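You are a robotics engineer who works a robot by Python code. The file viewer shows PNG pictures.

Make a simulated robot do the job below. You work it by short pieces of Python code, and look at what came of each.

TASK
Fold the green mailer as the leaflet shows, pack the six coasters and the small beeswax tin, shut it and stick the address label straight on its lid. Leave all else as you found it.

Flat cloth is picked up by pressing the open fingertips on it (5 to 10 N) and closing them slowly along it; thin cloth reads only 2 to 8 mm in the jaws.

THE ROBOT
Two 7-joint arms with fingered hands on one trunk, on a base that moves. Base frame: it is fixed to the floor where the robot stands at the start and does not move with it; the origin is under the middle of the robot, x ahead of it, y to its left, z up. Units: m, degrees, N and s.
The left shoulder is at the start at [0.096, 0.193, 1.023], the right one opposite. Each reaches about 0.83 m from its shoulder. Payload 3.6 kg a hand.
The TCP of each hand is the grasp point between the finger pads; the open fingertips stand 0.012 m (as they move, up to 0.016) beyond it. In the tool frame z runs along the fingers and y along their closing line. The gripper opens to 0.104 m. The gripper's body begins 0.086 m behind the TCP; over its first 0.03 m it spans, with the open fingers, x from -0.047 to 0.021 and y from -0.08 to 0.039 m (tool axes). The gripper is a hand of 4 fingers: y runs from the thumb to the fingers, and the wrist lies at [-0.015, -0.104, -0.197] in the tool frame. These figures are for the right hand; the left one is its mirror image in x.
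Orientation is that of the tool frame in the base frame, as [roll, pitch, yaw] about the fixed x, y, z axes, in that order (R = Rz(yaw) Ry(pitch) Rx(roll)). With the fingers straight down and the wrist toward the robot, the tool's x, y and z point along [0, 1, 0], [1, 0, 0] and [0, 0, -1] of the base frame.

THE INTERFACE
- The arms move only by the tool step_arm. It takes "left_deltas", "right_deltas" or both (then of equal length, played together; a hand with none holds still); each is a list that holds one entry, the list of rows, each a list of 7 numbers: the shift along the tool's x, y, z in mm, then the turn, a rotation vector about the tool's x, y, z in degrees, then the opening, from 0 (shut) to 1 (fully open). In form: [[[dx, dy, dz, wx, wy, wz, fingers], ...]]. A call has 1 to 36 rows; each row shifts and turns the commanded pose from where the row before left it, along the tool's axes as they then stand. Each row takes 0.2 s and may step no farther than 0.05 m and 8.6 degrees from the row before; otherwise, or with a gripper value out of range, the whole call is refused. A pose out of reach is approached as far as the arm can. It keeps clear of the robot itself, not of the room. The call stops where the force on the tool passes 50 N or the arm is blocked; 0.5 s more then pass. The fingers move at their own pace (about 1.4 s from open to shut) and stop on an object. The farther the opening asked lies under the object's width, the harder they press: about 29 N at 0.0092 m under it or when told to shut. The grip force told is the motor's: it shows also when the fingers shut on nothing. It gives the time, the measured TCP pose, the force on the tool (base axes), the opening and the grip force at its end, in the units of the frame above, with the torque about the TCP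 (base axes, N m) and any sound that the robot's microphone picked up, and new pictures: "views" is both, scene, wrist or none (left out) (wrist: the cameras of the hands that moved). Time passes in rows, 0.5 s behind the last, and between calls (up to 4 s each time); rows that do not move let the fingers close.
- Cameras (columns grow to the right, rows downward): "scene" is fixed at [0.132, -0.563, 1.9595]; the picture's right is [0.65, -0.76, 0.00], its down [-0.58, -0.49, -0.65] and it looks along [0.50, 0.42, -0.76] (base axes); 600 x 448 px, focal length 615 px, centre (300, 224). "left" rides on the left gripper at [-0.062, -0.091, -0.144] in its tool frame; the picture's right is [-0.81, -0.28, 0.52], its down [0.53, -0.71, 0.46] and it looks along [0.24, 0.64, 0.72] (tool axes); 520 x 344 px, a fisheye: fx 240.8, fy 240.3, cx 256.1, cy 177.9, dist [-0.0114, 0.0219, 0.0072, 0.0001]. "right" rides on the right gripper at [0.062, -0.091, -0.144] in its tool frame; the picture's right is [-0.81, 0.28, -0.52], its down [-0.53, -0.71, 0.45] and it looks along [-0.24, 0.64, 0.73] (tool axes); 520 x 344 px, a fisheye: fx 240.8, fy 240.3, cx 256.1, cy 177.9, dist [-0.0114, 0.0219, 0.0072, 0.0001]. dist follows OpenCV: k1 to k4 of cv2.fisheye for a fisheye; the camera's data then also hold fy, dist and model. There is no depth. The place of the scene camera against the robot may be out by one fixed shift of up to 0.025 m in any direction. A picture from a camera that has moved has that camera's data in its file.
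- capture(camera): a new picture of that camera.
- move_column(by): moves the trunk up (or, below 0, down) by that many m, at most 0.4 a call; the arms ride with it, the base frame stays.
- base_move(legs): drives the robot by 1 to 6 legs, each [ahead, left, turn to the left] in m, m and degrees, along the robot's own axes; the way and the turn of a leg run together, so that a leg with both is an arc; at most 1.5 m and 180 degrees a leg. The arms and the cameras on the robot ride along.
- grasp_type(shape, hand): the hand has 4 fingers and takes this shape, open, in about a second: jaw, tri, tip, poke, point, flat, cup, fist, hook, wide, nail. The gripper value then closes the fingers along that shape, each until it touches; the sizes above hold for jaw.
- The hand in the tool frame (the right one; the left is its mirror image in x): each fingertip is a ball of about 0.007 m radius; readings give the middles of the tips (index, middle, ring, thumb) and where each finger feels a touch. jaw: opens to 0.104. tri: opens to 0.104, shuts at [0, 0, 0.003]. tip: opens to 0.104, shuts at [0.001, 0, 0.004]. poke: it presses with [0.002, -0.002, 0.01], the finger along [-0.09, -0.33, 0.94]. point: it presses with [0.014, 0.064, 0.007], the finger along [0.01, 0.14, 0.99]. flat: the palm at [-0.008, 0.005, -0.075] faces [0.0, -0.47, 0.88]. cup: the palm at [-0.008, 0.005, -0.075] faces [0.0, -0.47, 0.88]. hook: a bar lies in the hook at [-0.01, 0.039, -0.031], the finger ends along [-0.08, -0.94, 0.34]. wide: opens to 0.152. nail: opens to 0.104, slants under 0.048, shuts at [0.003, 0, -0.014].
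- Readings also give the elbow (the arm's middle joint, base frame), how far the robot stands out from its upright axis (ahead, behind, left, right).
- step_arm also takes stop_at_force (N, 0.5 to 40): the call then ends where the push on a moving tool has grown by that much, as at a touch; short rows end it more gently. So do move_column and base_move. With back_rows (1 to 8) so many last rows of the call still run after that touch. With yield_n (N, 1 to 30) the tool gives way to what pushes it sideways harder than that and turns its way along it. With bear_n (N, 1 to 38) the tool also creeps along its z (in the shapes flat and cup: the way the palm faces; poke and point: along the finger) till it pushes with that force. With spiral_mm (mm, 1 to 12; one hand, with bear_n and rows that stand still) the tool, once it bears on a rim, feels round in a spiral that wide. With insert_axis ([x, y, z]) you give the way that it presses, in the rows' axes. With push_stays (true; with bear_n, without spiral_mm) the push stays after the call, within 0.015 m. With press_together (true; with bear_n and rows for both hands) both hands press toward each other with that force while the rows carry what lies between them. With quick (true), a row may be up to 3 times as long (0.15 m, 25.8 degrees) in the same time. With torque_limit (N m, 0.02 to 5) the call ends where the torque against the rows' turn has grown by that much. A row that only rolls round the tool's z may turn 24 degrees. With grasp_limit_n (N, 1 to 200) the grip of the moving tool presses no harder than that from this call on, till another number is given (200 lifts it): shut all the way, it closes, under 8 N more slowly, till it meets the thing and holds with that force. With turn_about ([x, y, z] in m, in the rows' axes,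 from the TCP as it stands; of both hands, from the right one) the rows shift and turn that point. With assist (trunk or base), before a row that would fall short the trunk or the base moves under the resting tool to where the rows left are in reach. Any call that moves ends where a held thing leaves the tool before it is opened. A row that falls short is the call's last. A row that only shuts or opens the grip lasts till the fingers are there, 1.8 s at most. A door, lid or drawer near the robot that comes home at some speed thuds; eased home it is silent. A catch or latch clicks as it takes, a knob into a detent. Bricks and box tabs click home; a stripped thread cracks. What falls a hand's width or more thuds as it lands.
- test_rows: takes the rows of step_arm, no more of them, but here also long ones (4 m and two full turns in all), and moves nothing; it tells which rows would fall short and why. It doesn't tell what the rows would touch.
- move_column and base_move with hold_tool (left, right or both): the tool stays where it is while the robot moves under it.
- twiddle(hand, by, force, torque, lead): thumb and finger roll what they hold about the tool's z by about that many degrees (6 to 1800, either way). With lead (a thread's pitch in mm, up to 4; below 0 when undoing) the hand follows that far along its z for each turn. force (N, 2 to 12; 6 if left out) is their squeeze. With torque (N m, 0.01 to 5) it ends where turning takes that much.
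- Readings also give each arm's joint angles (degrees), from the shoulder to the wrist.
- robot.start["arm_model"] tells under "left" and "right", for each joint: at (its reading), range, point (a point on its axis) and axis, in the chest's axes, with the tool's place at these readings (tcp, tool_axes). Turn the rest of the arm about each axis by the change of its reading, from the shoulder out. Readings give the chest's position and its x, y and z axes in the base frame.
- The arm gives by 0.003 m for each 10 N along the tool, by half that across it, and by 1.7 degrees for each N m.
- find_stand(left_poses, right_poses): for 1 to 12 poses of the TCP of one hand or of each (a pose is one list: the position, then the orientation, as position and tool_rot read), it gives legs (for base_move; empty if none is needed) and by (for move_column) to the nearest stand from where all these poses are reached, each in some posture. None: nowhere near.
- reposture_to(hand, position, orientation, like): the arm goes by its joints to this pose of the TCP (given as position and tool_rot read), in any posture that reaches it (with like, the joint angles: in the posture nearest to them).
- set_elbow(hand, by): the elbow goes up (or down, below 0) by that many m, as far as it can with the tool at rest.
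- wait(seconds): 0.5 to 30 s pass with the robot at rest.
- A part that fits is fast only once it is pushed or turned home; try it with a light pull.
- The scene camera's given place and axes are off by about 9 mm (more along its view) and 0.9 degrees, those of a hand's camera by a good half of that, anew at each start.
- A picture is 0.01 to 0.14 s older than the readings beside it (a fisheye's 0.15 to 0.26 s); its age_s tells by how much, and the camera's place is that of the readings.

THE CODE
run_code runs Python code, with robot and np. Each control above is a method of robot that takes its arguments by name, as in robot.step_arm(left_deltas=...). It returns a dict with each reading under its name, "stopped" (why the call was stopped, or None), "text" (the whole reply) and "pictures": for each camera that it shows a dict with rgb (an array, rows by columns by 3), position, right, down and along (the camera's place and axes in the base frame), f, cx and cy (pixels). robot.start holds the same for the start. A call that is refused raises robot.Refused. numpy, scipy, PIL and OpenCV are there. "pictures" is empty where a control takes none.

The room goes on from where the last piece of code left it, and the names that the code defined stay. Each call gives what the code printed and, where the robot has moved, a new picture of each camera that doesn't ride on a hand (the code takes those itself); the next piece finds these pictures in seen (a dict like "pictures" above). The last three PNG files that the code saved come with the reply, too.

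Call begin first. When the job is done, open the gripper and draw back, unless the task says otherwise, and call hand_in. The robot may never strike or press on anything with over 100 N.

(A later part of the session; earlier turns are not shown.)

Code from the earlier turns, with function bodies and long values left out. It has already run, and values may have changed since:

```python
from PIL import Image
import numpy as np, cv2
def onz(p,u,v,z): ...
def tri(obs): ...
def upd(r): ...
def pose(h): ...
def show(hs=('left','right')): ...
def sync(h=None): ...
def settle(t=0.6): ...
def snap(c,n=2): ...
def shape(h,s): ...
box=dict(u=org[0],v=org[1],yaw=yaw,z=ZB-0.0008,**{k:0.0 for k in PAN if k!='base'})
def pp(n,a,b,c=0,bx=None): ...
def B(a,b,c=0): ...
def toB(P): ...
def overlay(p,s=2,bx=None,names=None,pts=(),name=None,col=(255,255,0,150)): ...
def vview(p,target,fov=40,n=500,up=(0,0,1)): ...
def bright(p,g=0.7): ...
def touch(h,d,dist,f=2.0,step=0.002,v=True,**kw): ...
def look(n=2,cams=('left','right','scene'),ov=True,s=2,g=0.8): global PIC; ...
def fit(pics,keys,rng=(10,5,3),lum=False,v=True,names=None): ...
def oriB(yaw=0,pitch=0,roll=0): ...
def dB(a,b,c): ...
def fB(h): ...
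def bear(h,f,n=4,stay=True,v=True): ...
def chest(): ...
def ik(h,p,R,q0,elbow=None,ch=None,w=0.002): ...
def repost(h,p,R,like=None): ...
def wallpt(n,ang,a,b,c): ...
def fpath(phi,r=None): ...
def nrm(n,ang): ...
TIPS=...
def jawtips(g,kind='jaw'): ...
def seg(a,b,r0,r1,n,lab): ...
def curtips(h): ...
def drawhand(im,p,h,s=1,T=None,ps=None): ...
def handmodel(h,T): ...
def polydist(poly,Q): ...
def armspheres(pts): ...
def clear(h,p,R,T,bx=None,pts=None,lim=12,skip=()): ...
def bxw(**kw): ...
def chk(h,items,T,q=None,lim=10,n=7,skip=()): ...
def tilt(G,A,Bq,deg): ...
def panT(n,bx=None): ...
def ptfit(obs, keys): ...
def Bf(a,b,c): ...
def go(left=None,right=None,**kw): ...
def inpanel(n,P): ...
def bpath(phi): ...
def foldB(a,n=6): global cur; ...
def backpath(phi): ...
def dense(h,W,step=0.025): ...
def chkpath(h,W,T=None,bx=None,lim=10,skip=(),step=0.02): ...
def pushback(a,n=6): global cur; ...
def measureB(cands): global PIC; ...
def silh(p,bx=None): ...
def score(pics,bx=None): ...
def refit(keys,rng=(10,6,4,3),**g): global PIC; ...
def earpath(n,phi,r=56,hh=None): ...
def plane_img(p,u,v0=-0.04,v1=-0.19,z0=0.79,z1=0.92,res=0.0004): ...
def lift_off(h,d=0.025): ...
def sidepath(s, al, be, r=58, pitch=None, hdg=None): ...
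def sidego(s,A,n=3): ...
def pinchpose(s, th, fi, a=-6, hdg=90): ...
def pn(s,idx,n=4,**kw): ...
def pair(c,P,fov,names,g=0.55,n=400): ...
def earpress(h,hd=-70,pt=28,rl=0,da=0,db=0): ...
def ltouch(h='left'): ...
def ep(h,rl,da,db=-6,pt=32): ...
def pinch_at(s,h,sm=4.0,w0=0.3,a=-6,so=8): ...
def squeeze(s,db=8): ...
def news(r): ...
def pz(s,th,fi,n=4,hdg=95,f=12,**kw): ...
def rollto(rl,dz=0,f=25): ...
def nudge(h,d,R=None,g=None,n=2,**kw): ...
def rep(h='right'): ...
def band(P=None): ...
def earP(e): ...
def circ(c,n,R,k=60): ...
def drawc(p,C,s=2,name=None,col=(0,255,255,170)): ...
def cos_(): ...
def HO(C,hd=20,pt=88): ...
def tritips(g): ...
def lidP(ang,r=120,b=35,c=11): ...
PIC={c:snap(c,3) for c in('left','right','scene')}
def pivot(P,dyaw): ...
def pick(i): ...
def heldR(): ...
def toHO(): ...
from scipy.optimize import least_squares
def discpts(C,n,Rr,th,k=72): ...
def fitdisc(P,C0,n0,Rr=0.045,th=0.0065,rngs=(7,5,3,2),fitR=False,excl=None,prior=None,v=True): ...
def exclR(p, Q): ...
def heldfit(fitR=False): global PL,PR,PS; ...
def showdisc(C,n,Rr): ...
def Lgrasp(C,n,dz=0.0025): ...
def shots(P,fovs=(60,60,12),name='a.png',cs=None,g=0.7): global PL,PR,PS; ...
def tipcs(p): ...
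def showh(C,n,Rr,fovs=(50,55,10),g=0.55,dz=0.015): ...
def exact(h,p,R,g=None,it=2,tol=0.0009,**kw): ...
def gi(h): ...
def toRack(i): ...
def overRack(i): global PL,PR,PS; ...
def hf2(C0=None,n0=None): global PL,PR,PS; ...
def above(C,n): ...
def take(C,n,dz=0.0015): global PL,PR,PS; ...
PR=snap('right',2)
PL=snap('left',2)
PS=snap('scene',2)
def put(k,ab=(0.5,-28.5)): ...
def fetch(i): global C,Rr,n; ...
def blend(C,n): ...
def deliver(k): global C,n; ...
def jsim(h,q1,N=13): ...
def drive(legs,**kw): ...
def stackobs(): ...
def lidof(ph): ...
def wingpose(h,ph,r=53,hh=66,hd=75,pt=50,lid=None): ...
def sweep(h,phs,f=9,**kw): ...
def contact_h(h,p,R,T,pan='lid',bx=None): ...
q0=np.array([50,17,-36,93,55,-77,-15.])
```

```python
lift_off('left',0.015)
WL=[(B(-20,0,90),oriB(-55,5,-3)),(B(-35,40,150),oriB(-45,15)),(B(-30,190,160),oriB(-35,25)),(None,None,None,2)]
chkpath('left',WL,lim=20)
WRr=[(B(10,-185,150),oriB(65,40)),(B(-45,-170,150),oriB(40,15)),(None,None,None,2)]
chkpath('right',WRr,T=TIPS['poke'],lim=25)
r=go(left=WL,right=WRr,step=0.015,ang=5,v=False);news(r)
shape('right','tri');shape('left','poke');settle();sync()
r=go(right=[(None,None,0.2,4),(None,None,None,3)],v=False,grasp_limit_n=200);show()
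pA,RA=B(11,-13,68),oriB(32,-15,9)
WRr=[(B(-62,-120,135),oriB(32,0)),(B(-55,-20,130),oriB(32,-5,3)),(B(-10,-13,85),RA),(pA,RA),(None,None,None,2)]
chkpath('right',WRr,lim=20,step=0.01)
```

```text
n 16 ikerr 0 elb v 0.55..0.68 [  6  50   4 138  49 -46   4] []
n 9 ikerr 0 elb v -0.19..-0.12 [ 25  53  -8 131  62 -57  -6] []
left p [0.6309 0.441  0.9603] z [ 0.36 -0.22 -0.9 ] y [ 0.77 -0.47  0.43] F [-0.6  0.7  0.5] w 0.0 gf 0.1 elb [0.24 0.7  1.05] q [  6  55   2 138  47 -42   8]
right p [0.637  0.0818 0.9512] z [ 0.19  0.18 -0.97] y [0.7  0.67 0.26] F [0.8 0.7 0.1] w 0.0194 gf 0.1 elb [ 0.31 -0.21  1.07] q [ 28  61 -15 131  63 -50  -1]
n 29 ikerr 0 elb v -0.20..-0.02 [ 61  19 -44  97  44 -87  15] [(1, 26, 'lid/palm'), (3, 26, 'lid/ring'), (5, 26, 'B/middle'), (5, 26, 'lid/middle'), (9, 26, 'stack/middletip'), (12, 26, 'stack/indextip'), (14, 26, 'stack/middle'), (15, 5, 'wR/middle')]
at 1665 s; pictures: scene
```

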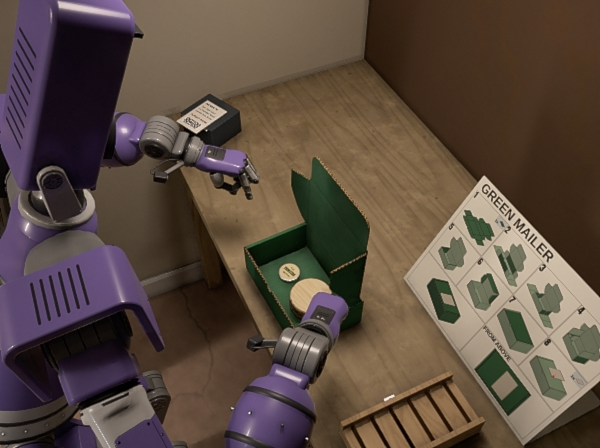

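```python
r=go(right=WRr[:3],step=0.012,ang=5,v=False,stop_at_force=4);news(r)
if not r['stopped']:
    r=go(right=[(B(9,-13,68),RA),(None,None,None,2)],step=0.005,v=False,stop_at_force=3);news(r);print(fB('right'),toB(pose('right')[0]))
    r=touch('right',[0,0,-1],0.02,f=3,step=0.002,v=False);print(bool(r['stopped']),toB(pose('right')[0]))
    bear('right',13);gi('right')
refit(['lid','wR','tuck','wL','u','v','yaw']);overlay(bright(PIC['left'],0.8),2,name='left.png',col=(255,255,0,110));print(contact_h('right',*pose('right'),curtips('right')))
p0,R0,_=wingpose('left',-32,hd=75,pt=52,lid=0)
WL=[(B(0,225,160),oriB(-45,28)),(B(80,225,155),oriB(-65,42)),(p0+dB(0,50,5),R0),(p0,R0),(None,None,None,2)]
chkpath('left',WL,T=TIPS['poke'],lim=25);r=go(left=WL,test=True)
```

```text
[-1.   0.6 -0.4] [  8.8688 -12.6565  66.8   ]
True [ 11.1291 -12.9746  61.    ]
bear right [ 0.4  1.2 11.1] None [ 10.1 -12.3  57.7]
right w 20.3 gf 0.1 F [ 0.4  1.2 11.1] [[9.2, 16.6, 4.3], [-9.3, 16.1, 3.6], [0.0, -18.5, 3.4]] [[0.0054, 0.0198, 0.0117], [-0.0132, 0.0134, 0.0101], [-0.0338, 0.0349, -0.0822], None]
fit {'lid': -4.6, 'wR': 85.7, 'tuck': -9.9, 'wL': 1.3, 'u': 0.6726, 'v': 0.2507, 'yaw': 3.6} n 290 med 0.55 {'lid': 22, 'wR': 11, 'tuck': 35, 'wL': 15}
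(np.float64(3.6), np.str_('palm'), array([197., -26.,  20.]))
n 15 ikerr 0 elb v 0.59..0.73 [ 53  29 -11  64 119 -75 -87] [(4, 12, 'wL/index'), (9, 12, 'wL/palm'), (9, 12, 'wL/thumb'), (9, 12, 'wL/thumbtip'), (22, 12, 'wL/middle'), (23, 10, 'wL/indextip')]
every row is in reach
left fingertips at the last pose, as now bent (base frame): [[0.874, 0.05, 0.948], [0.89, 0.091, 0.975], [0.907, 0.097, 0.978], [0.873, 0.087, 0.972]]
at 1680 s; pictures: scene, left.png
```

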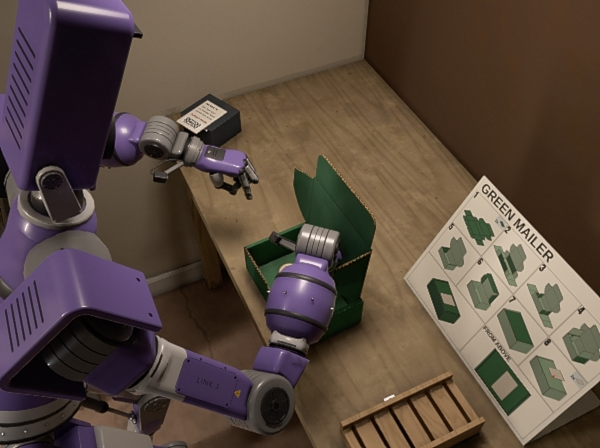

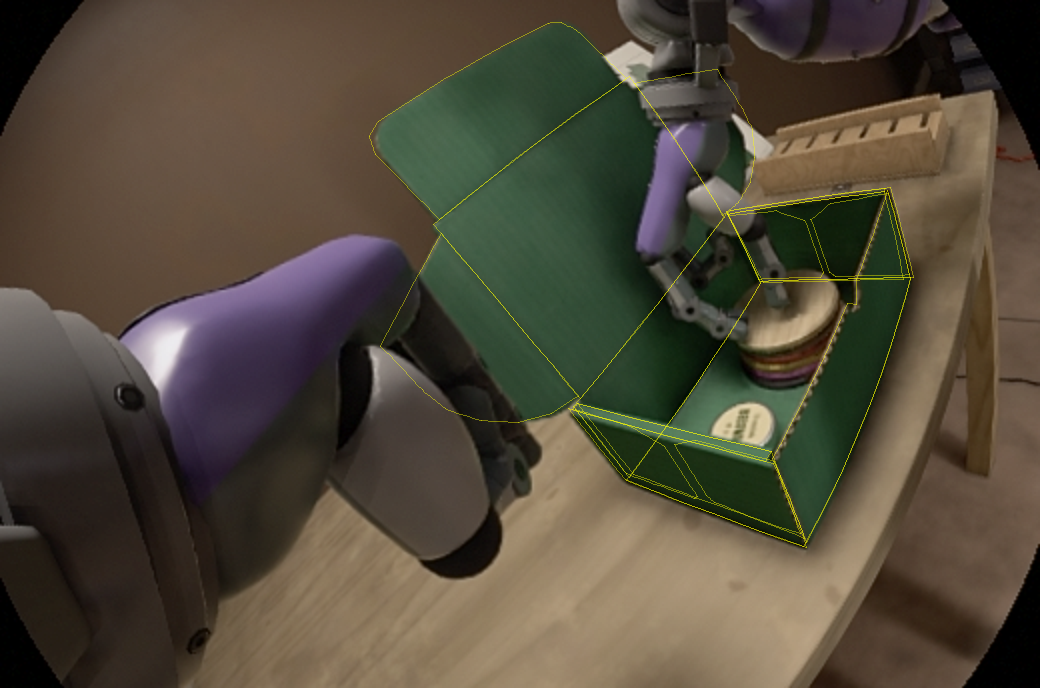

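```python
box.update(tuck=2.5,wR=94,lid=-7);fit(PIC,['lid','wL'],rng=(8,5,3),lum=True)
L0=box['lid']
p0,R0,_=wingpose('left',-36,hd=75,pt=52,lid=L0)
WL=[(B(0,225,160),oriB(-45,28)),(B(85,225,155),oriB(-65,42)),(p0+dB(0,50,5),R0),(p0,R0),(None,None,None,2)]
chkpath('left',WL,T=TIPS['poke'],lim=25)
r=go(left=WL[:3],step=0.02,ang=6,v=False);news(r)
r=go(left=WL[3:],step=0.01,v=False,stop_at_force=3);news(r);show()
sweep('left',range(-30,71,5),hd=75,pt=52,lid=L0+2)
refit(['lid','wL','tuck'],wL=66,lid=L0+2);look()
```

```text
fit {'lid': -5.5, 'wL': 2.2} n 307 med 0.55 {'lid': 23, 'wL': 16}
n 16 ikerr 0 elb v 0.59..0.73 [ 55  28 -12  60 118 -76 -89] [(11, 13, 'wL/index'), (12, 13, 'wL/palm'), (17, 13, 'wL/thumb'), (18, 13, 'wL/thumbtip')]
left p [0.7835 0.4097 0.9435] z [ 0.25 -0.75 -0.62] y [ 0.19 -0.59  0.79] F [-0.  -0.7 -0.4] w 0.0 gf 0.1 elb [0.44 0.59 1.01] q [ 56  30 -17  60 123 -74 -91]
right p [0.6824 0.2412 0.8594] z [-0.28 -0.02 -0.96] y [ 0.77  0.6  -0.24] F [-0.7 -1.  17.8] w 0.0196 gf 0.0 elb [ 0.47 -0.02  1.  ] q [ 60  19 -45  97  43 -86  15]
F [0.9 1.8 0.3] other [-2.7  0.4 15.2] tip [ 31.  139.2 150.3] [[-0.0057, 0.0021, 0.0101], None, None, None]
fit {'lid': -3.5, 'wL': 81.2, 'tuck': 2.9} n 278 med 0.55 {'lid': 20, 'wL': 14, 'tuck': 48}
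at 1696 s; pictures: scene, left.png, right.png, scene.png
```

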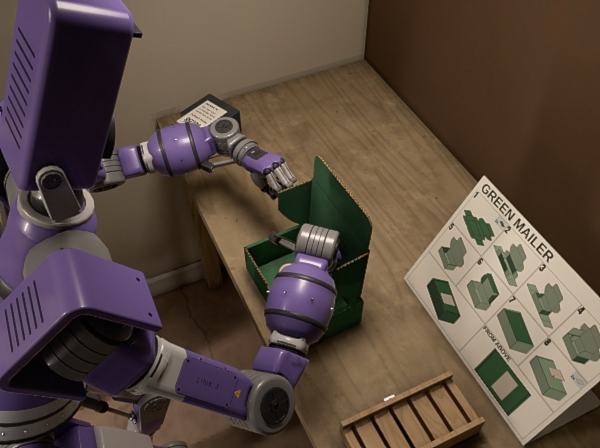

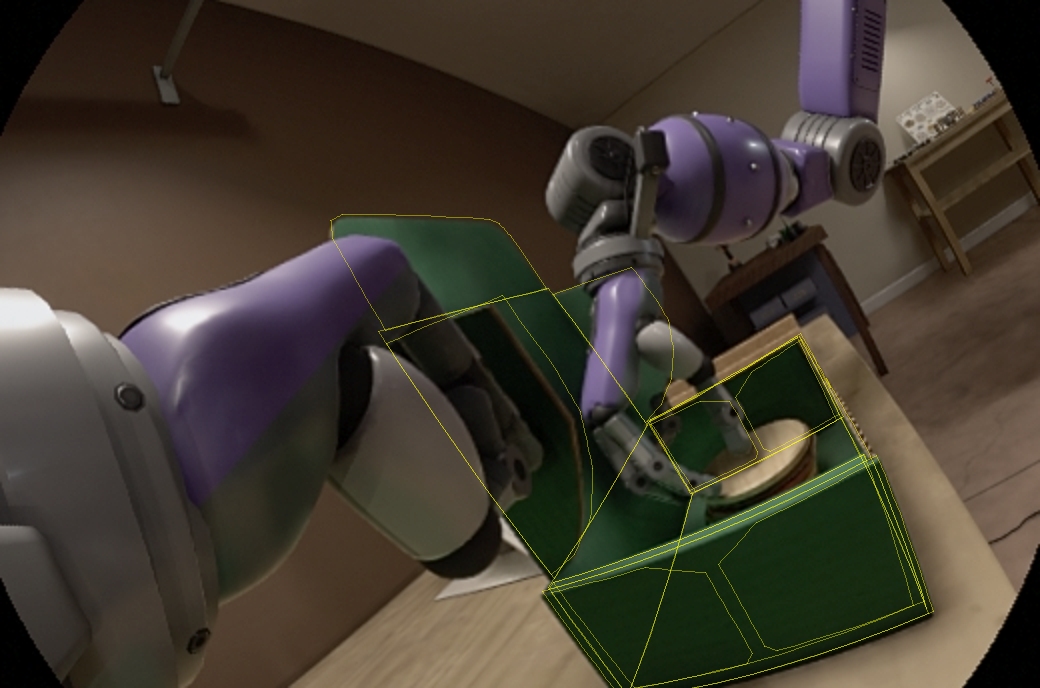

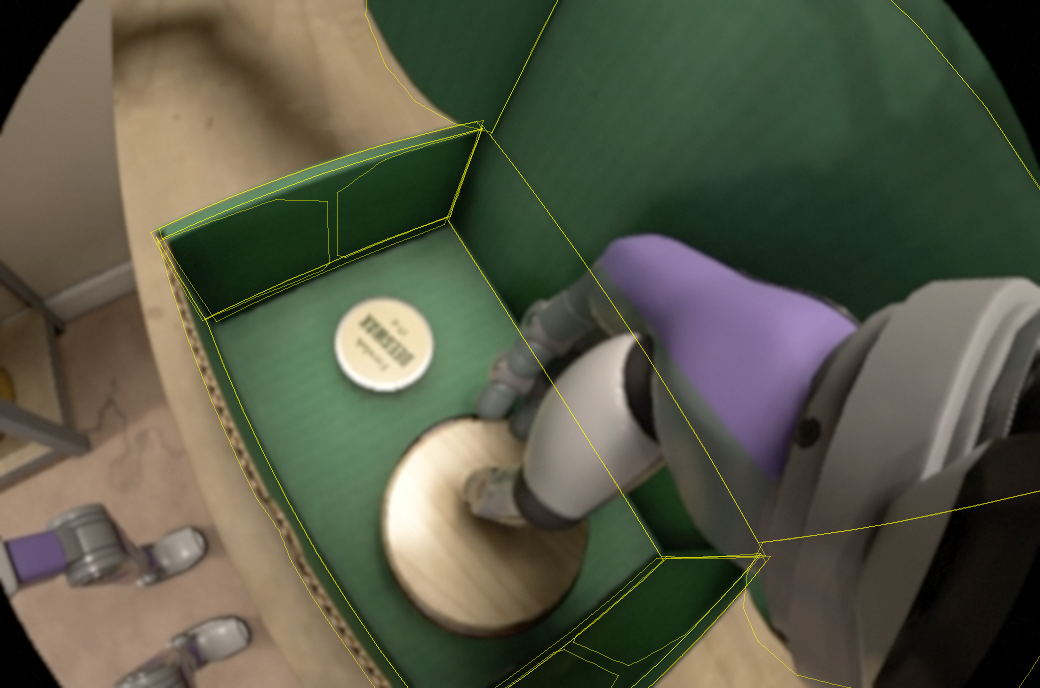

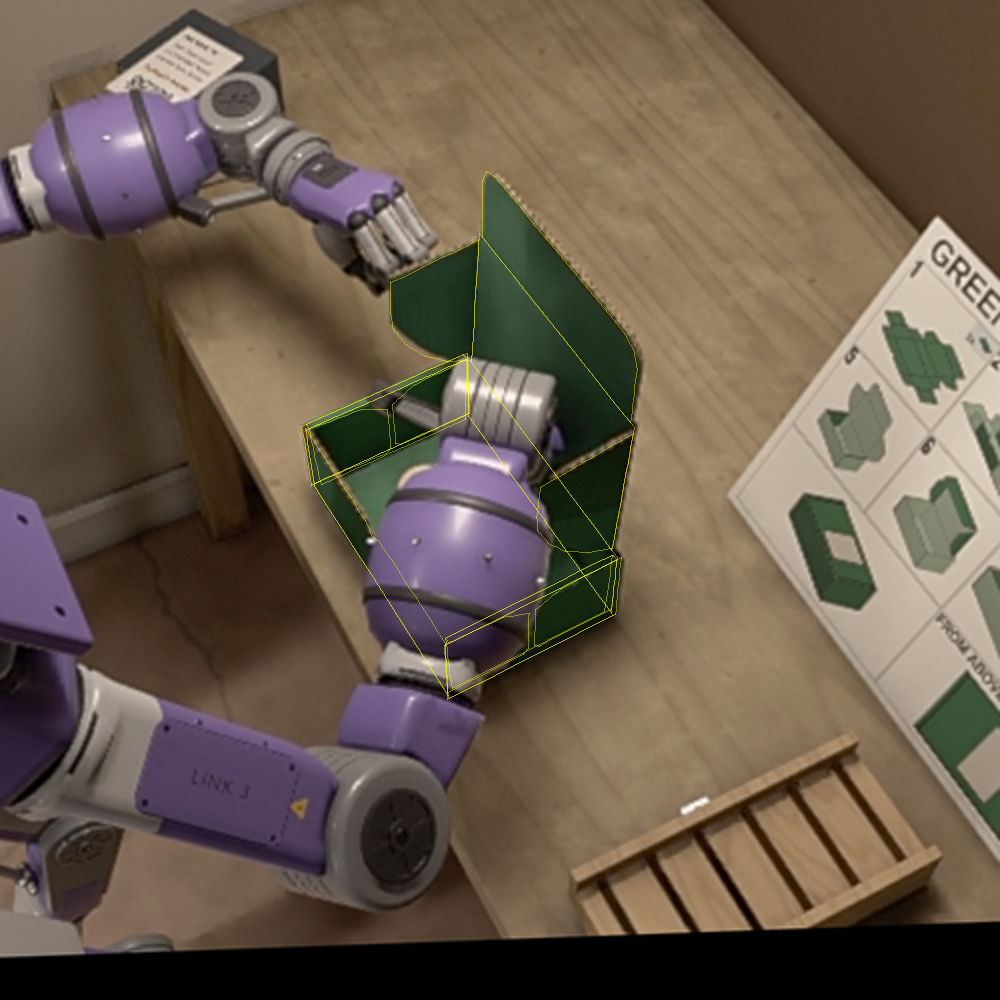

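```python
sweep('left',list(range(75,126,5))+[128,131],hd=75,pt=52,lid=-3.5)
refit(['lid','wL','tuck'],wL=125,lid=-6)
sweep('left',range(120,59,-10),hd=75,pt=52,lid=-3);settle(1.0)
refit(['lid','wL','tuck','wR'],wL=92,lid=-5);look()
```

```text
F [-1.   2.2  0.4] other [ 0.   0.2 14.5] tip [ 34.7  86.8 148.5] [[0.0025, -0.0017, 0.0084], [0.0151, 0.0371, -0.0228], None, None]
fit {'lid': -7.1, 'wL': 135.1, 'tuck': 1.8} n 281 med 0.62 {'lid': 29, 'wL': 17, 'tuck': 43}
F [-0.2  0.  -0.2] other [ 1.2  0.  12.3] tip [ 36.6 144.1 147.5] None
fit {'lid': -4.2, 'wL': 99.4, 'tuck': 2.3, 'wR': 90.1} n 315 med 0.55 {'lid': 25, 'wL': 20, 'tuck': 49, 'wR': 13}
at 1710 s; pictures: scene, left.png, right.png, scene.png
```

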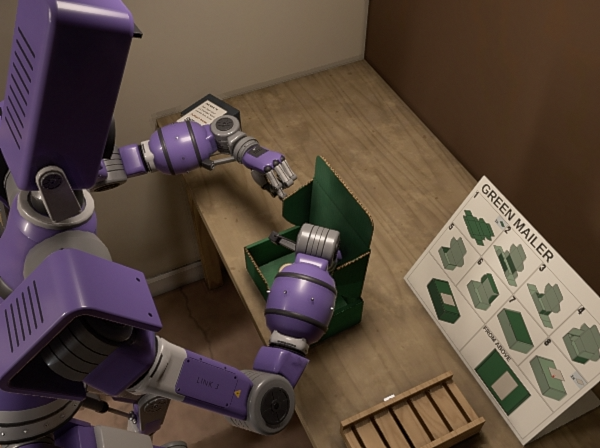

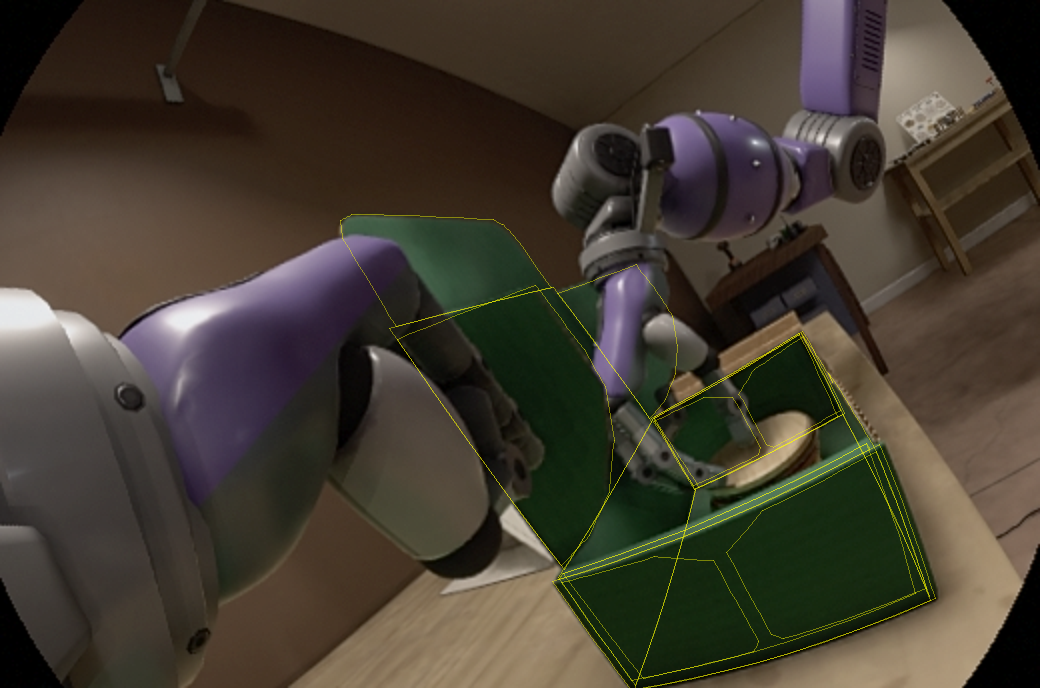

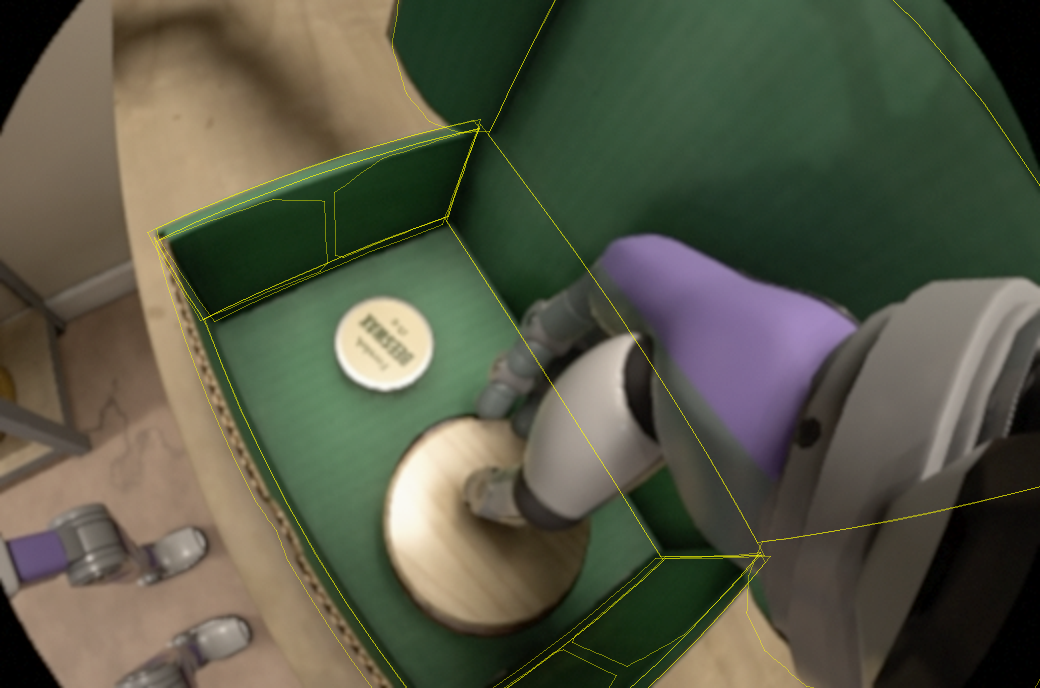

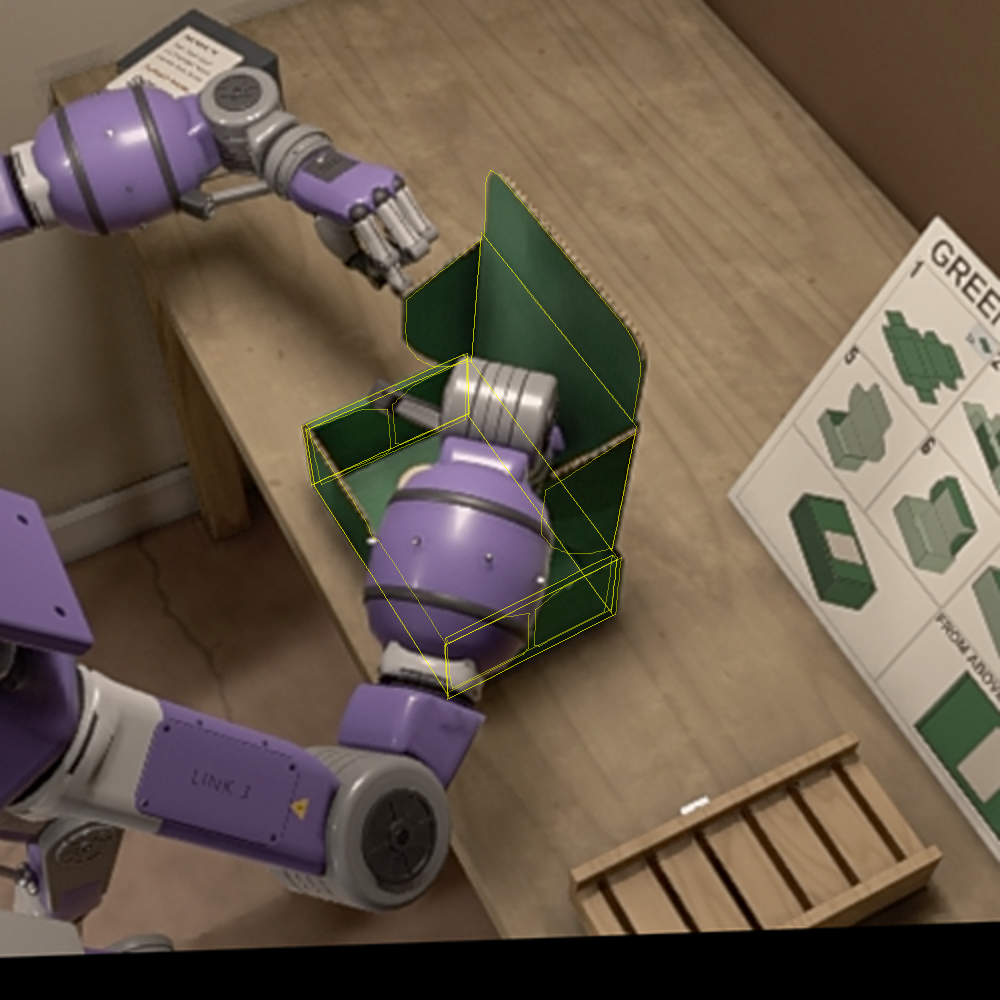

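```python
WL=[(B(10,190,150),oriB(-55,45)),(B(-25,176,150),oriB(0,30)),(None,None,None,2)]
chkpath('left',WL,T=TIPS['poke'],lim=25);r=go(left=WL,step=0.015,ang=6,v=False);news(r);show(['left'])
settle();PIC={c:snap(c,3) for c in('left','right','scene')};print(toB(PIC['left']['position']))
pair('left',B(40,105,130),60,['wL','lid','sL','iL','tL','wR']).save('a.png')
```

```text
n 11 ikerr 20 elb v 0.34..0.69 [  5 -20   5 141   1 -53 -19] []
!! ['left hand out of reach, approached as far as the arm can: row 14 (row 14: joint 4 at its end (1 is at the shoulder); short by 0.004 m and 4.0 degrees)']
NEWS ['left hand out of reach, approached as far as the arm can: row 14 (row 14: joint 4 at its end (1 is at the shoulder); short by 0.004 m and 4.0 degrees)']
left p [0.6411 0.4273 0.9491] z [ 0.52 -0.03 -0.85] y [ 0.85 -0.02  0.52] F [-0.   0.5 -0.1] w 0.0 gf 0.0 elb [0.2  0.48 0.92] q [  4   8  -2 144   2 -57   7]
[-174.1667  128.3063  224.315 ]
at 1714 s; pictures: scene, a.png
```

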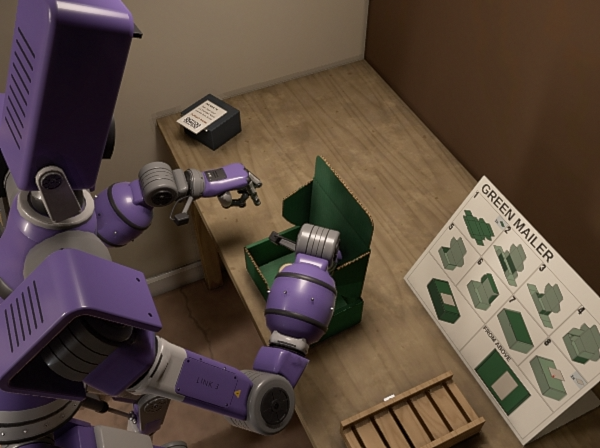

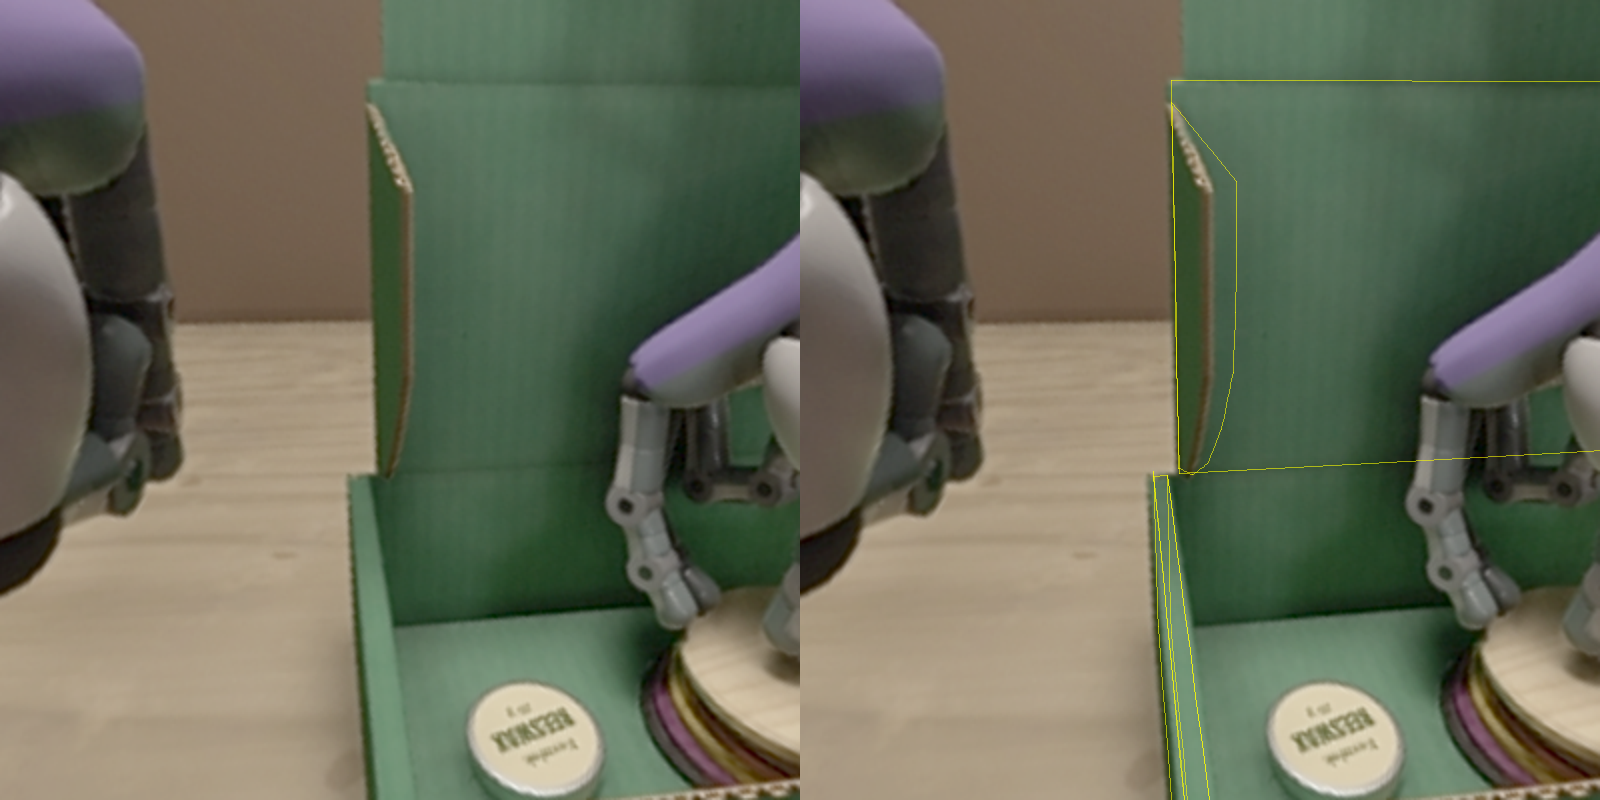

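```python
sync('left');box['wL']=93.5
lift_off('right',0.012)
WRr=[(B(-10,-13,85),RA),(B(-55,-20,130),oriB(32,-5,3)),(B(-62,-120,135),oriB(25,5)),(B(-20,-178,140),oriB(5,25)),(None,None,None,2)]
chkpath('right',WRr,lim=15,skip=('stack',),step=0.01)
r=go(right=WRr,step=0.015,ang=6,v=False,stop_at_force=5);news(r);show(['right'])
settle();PIC={c:snap(c,3) for c in('left','right','scene')};print(toB(PIC['right']['position']))
fit(PIC,['u','v','yaw','lid','tuck'],rng=(6,4,3),lum=True)
pair('right',B(40,-105,130),60,['wL','lid','sR','iR','tR','wR']).save('a.png')
```

```text
n 31 ikerr 0 elb v -0.16..-0.03 [ 19  44 -17 139   6 -61  40] [(11, 0, 'lid/middle'), (12, 0, 'B/middle'), (13, 0, 'lid/palm'), (15, 0, 'lid/ring'), (15, 21, 'wR/middle')]
right p [0.6628 0.0717 0.9417] z [ 0.41  0.06 -0.91] y [0.9  0.13 0.42] F [-0.   0.1 -0.6] w 0.0203 gf 0.1 elb [ 0.28 -0.16  0.99] q [ 19  45 -18 139   6 -61  41]
[-172.2917 -135.7303  239.4048]
fit {'u': 0.673, 'v': 0.2511, 'yaw': 3.7, 'lid': -4.0, 'tuck': 2.5} n 333 med 0.39 {'lid': 30, 'tuck': 36}
at 1727 s; pictures: scene, a.png
```

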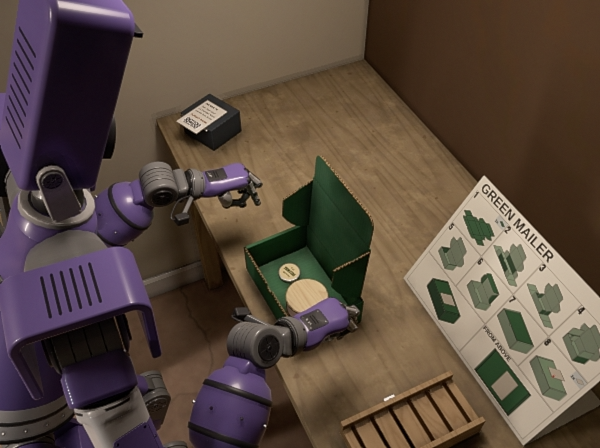

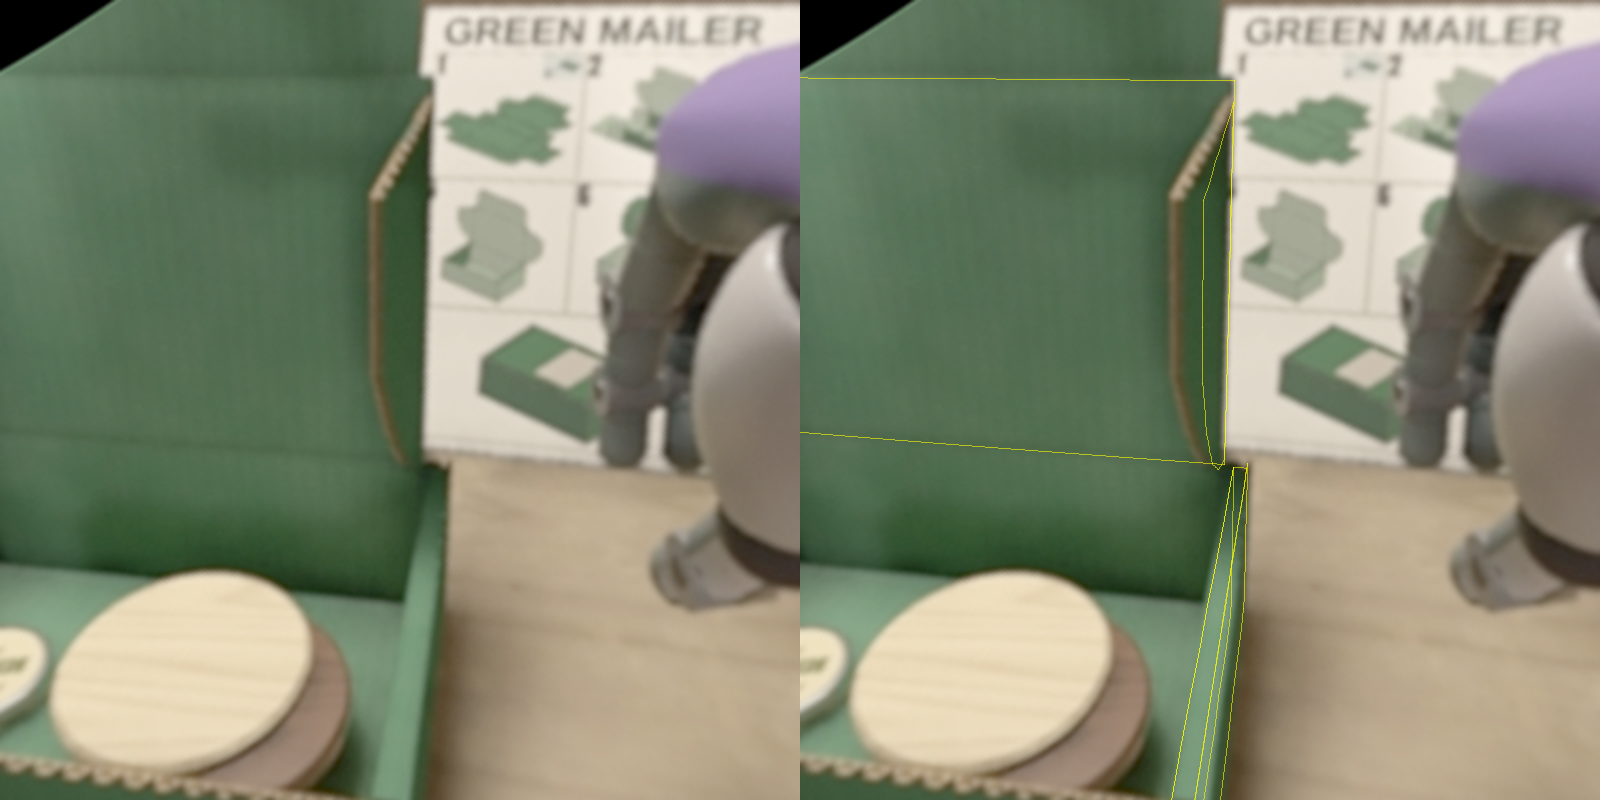

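```python
box['wR']=95
shots(B(0,-20,40),fovs=(40,40,9),g=0.8)
```

```text
at 1728 s; pictures: scene, a.png
```

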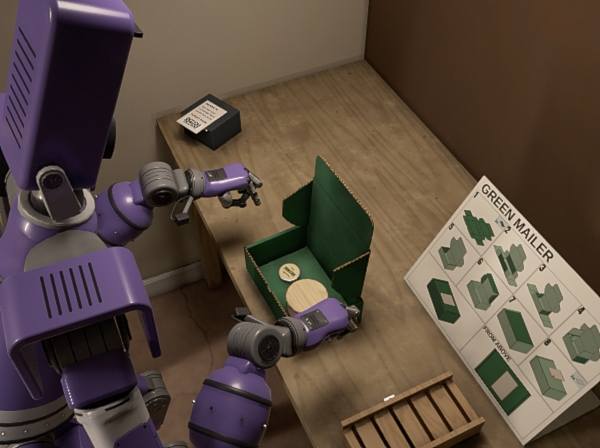

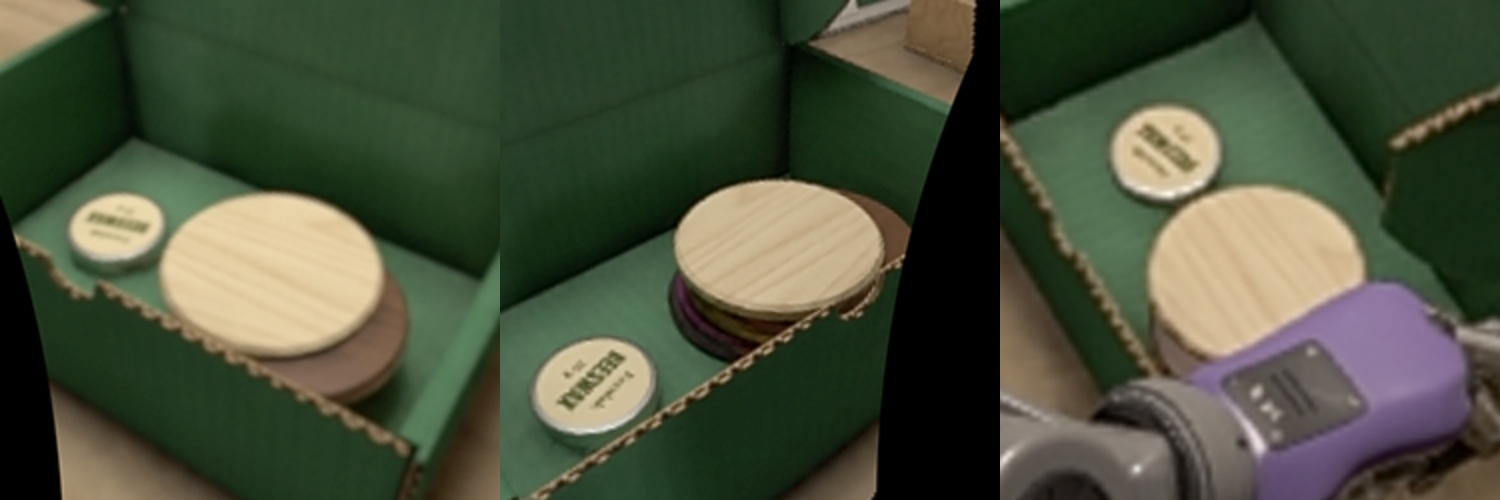

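```python
V=[vview(p,B(0,-20,40),f,250) for p,f in ((PR,40),(PL,40),(PS,9))]
X,e=tri([(V[0],272/2,272/2),(V[1],278/2,243/2),(V[2],256/2,270/2)]);print(toB(X),e)
cs=[circ(X,np.array([0,0,1.]),0.044),circ(B(0,-29,37),np.array([0,0,1.]),0.045),circ(B(0,-29,5),np.array([0,0,1.]),0.045)]
ims=[drawc(v,cs,2) for v in V]
im=Image.new('RGB',(1500,500));[im.paste(x,(500*i,0)) for i,x in enumerate(ims)];im.save('a.png')
```

```text
[ -3.7821 -32.3284  39.7138] [np.float64(0.002072388200932197), np.float64(0.00031802774204272433), np.float64(0.0023115608747230764)]
at 1728 s; pictures: a.png
```

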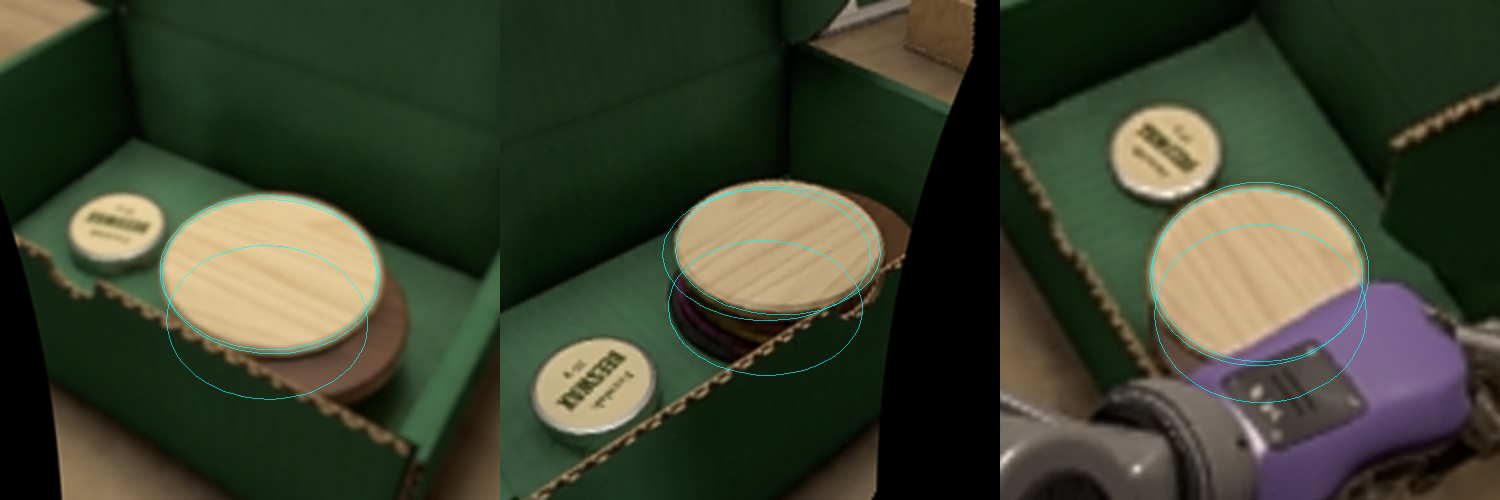

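```python
z=B(0,0,35)[2]
P_=[toB(onz(V[0],x/2,y/2,z)) for x,y in [(385,266),(404,292),(409,320),(398,352),(375,377),(345,392)]]+[toB(onz(V[1],(x-500)/2,y/2,z)) for x,y in [(850,192),(880,205),(903,228),(910,248)]]
P_=np.array(P_);print(P_.round())
s=least_squares(lambda c:np.hypot(P_[:,0]-c[0],P_[:,1]-c[1])-45,[0,-45]);print(s.x,s.fun.round(1))
```

```text
[[ 28. -70.  35.]
 [ 19. -83.  35.]
 [  6. -90.  35.]
 [-11. -93.  35.]
 [-26. -91.  35.]
 [-37. -85.  35.]
 [  7. -90.  35.]
 [-10. -93.  35.]
 [-29. -87.  35.]
 [-40. -78.  35.]]
[-10.0478 -48.0205] [-1.4 -0.2  0.3  0.4  1.1  1.3  0.7  0.2 -1.4 -2.2]
at 1728 s; pictures: none, as the robot has not moved
```

```python
def tuckpose(ph,lam,pt,r=58,b=-8):
    bx=bxw(tuck=ph,lid=lam);R=oriB(0,pt)
    return pp('tuck',306+r,b,0,bx)-R@np.array([0,0,0.003]),R,bx
L0=box['lid']
PLAN=[(2,L0,18),(15,L0+2,28),(30,L0+1,40),(50,L0,55),(70,L0-2,68),(90,L0-5,78),(112,L0-8,86)]
chk('right',[(x,*tuckpose(*x)) for x in PLAN],tritips(0.03),q=np.array([60,30,-20,100,0,-90,0.]),lim=12)
r=upd(robot.move_column(by=0.075));settle();sync();show()
chk('right',[(x,*tuckpose(*x)) for x in PLAN],tritips(0.03),q=np.array([60,30,-20,100,0,-90,0.]),lim=0)
```

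```text
(2, -3.9605161797813166, 18) ikerr 0 [  64   -4  -29  115   -8 -104   24] elb [0.49 0.1  1.01] tuck/indextip:0 tuck/middletip:0 tuck/thumbtip:1 tuck/index:2 tuck/middle:4 tuck/ring:6 tuck/thumb:7
(15, -1.9605161797813166, 28) ikerr 0 [ 57   0 -35 125 -14 -97  27] elb [0.47 0.08 0.98] tuck/indextip:0 tuck/middletip:0 tuck/thumbtip:1 tuck/index:3 tuck/middle:4 tuck/ring:5 tuck/thumb:6
(30, -2.9605161797813166, 40) ikerr 0 [ 49   6 -41 131 -24 -85  33] elb [0.43 0.05 0.95] tuck/indextip:0 tuck/middletip:0 tuck/thumbtip:1 tuck/index:3 tuck/middle:5 tuck/ring:5 tuck/thumb:6
(50, -3.9605161797813166, 55) ikerr 0 [ 40  13 -47 131 -43 -66  47] elb [0.38 0.01 0.94] tuck/indextip:0 tuck/middletip:0 tuck/thumbtip:1 tuck/index:4 tuck/middle:5 tuck/ring:5 tuck/thumb:5
(70, -5.960516179781317, 68) ikerr 0 [ 35  19 -52 125 -67 -56  69] elb [ 0.35 -0.02  0.93] tuck/indextip:0 tuck/middletip:0 tuck/thumbtip:1 tuck/thumb:4 tuck/index:5 tuck/ring:5 tuck/middle:6
(90, -8.960516179781317, 78) ikerr 0 [ 37  22 -58 115 -87 -57  90] elb [ 0.36 -0.03  0.94] tuck/indextip:0 tuck/middletip:0 tuck/thumbtip:1 tuck/thumb:3 tuck/index:5 tuck/middle:6 tuck/ring:6
(112, -11.960516179781317, 86) ikerr 0 [  40   22  -62  103 -101  -63  106] elb [ 0.37 -0.03  0.94] tuck/indextip:0 tuck/middletip:0 tuck/thumb:0 tuck/thumbtip:0 tuck/index:6 tuck/middle:7 tuck/ring:8
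left p [0.6407 0.4276 1.0232] z [ 0.52 -0.03 -0.85] y [ 0.85 -0.02  0.52] F [ 0.1  0.6 -0.6] w 0.0 gf 0.0 elb [0.2  0.49 1.  ] q [ -1   9  -3 135   2 -56   8]
right p [0.6644 0.07   1.0153] z [ 0.41  0.06 -0.91] y [0.9  0.13 0.42] F [0.2 0.5 0.5] w 0.0203 gf 0.1 elb [ 0.26 -0.11  1.05] q [ 10  34 -14 130  11 -60  28]
(2, -3.9605161797813166, 18) ikerr 0 [ 45   0 -31 104  -7 -86  28] elb [0.43 0.07 1.07] tuck/indextip:0
(15, -1.9605161797813166, 28) ikerr 0 [ 37   3 -35 113 -15 -78  32] elb [0.39 0.06 1.04] 
(30, -2.9605161797813166, 40) ikerr 0 [ 29   7 -39 116 -28 -65  39] elb [0.35 0.04 1.02] 
(50, -3.9605161797813166, 55) ikerr 0 [ 20  10 -41 114 -52 -48  58] elb [0.3  0.02 1.01] 
(70, -5.960516179781317, 68) ikerr 0 [ 20  16 -49 105 -82 -47  90] elb [ 0.3  -0.    1.01] 
(90, -8.960516179781317, 78) ikerr 0 [  25   17  -57   93 -100  -56  112] elb [ 0.32 -0.01  1.02] 
(112, -11.960516179781317, 86) ikerr 0 [  29   14  -62   77 -110  -67  126] elb [0.34 0.01 1.02] tuck/indextip:0 tuck/middletip:0
at 1730 s; pictures: scene
```

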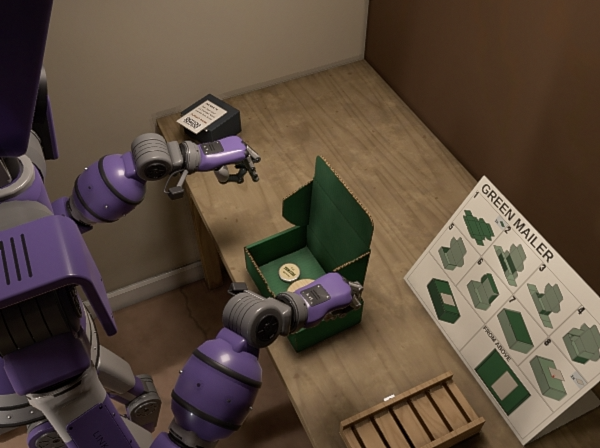

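```python
p0,R0,_=tuckpose(2.5,L0,15)
WRr=[(B(-5,-165,290),oriB(0,20),0.3),(p0+dB(-20,-60,55),R0),(p0+dB(0,0,45),R0),(None,None,None,2)]
WL=[(B(-10,215,215),oriB(-30,38)),(B(30,235,205),oriB(-62,50)),(None,None,None,2)]
chkpath('right',WRr+[(p0,R0)],T=tritips(0.3),lim=20);chkpath('left',WL,T=TIPS['poke'],lim=30)
r=go(right=WRr,left=WL,step=0.02,ang=5,v=False);news(r)
exact('right',p0+dB(0,0,35),R0,it=1)
r=go(right=[(p0,R0),(None,None,None,2)],step=0.006,v=False,stop_at_force=2.5);news(r);show()
refit(['lid','tuck']);look()
```

```text
n 20 ikerr 0 elb v -0.11..0.05 [ 51   5 -37 102   0 -89  35] [(6, 19, 'tuck/ring'), (13, 18, 'tuck/indextip'), (13, 18, 'tuck/middletip'), (14, 19, 'tuck/thumbtip'), (15, 19, 'tuck/index'), (16, 19, 'tuck/middle'), (17, 18, 'tuck/thumb')]
n 9 ikerr 0 elb v 0.55..0.67 [ 20  33   4  78 117 -68 -85] []
left p [0.6883 0.4865 1.0076] z [ 0.4  -0.65 -0.64] y [ 0.34 -0.55  0.77] F [ 0.4 -0.   0.2] w 0.0 gf 0.1 elb [0.35 0.71 1.21] q [ 58  66 -81  79  14  50  50]
right p [0.7607 0.2504 1.0921] z [ 0.26  0.02 -0.97] y [0.96 0.06 0.26] F [-0.6  0.5  0. ] w 0.0287 gf 0.1 elb [0.47 0.01 1.12] q [ 58  13 -48 103   9 -88  47]
fit {'lid': -5.1, 'tuck': 6.4} n 353 med 0.62 {'lid': 24, 'tuck': 39}
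at 1738 s; pictures: scene, left.png, right.png, scene.png
```

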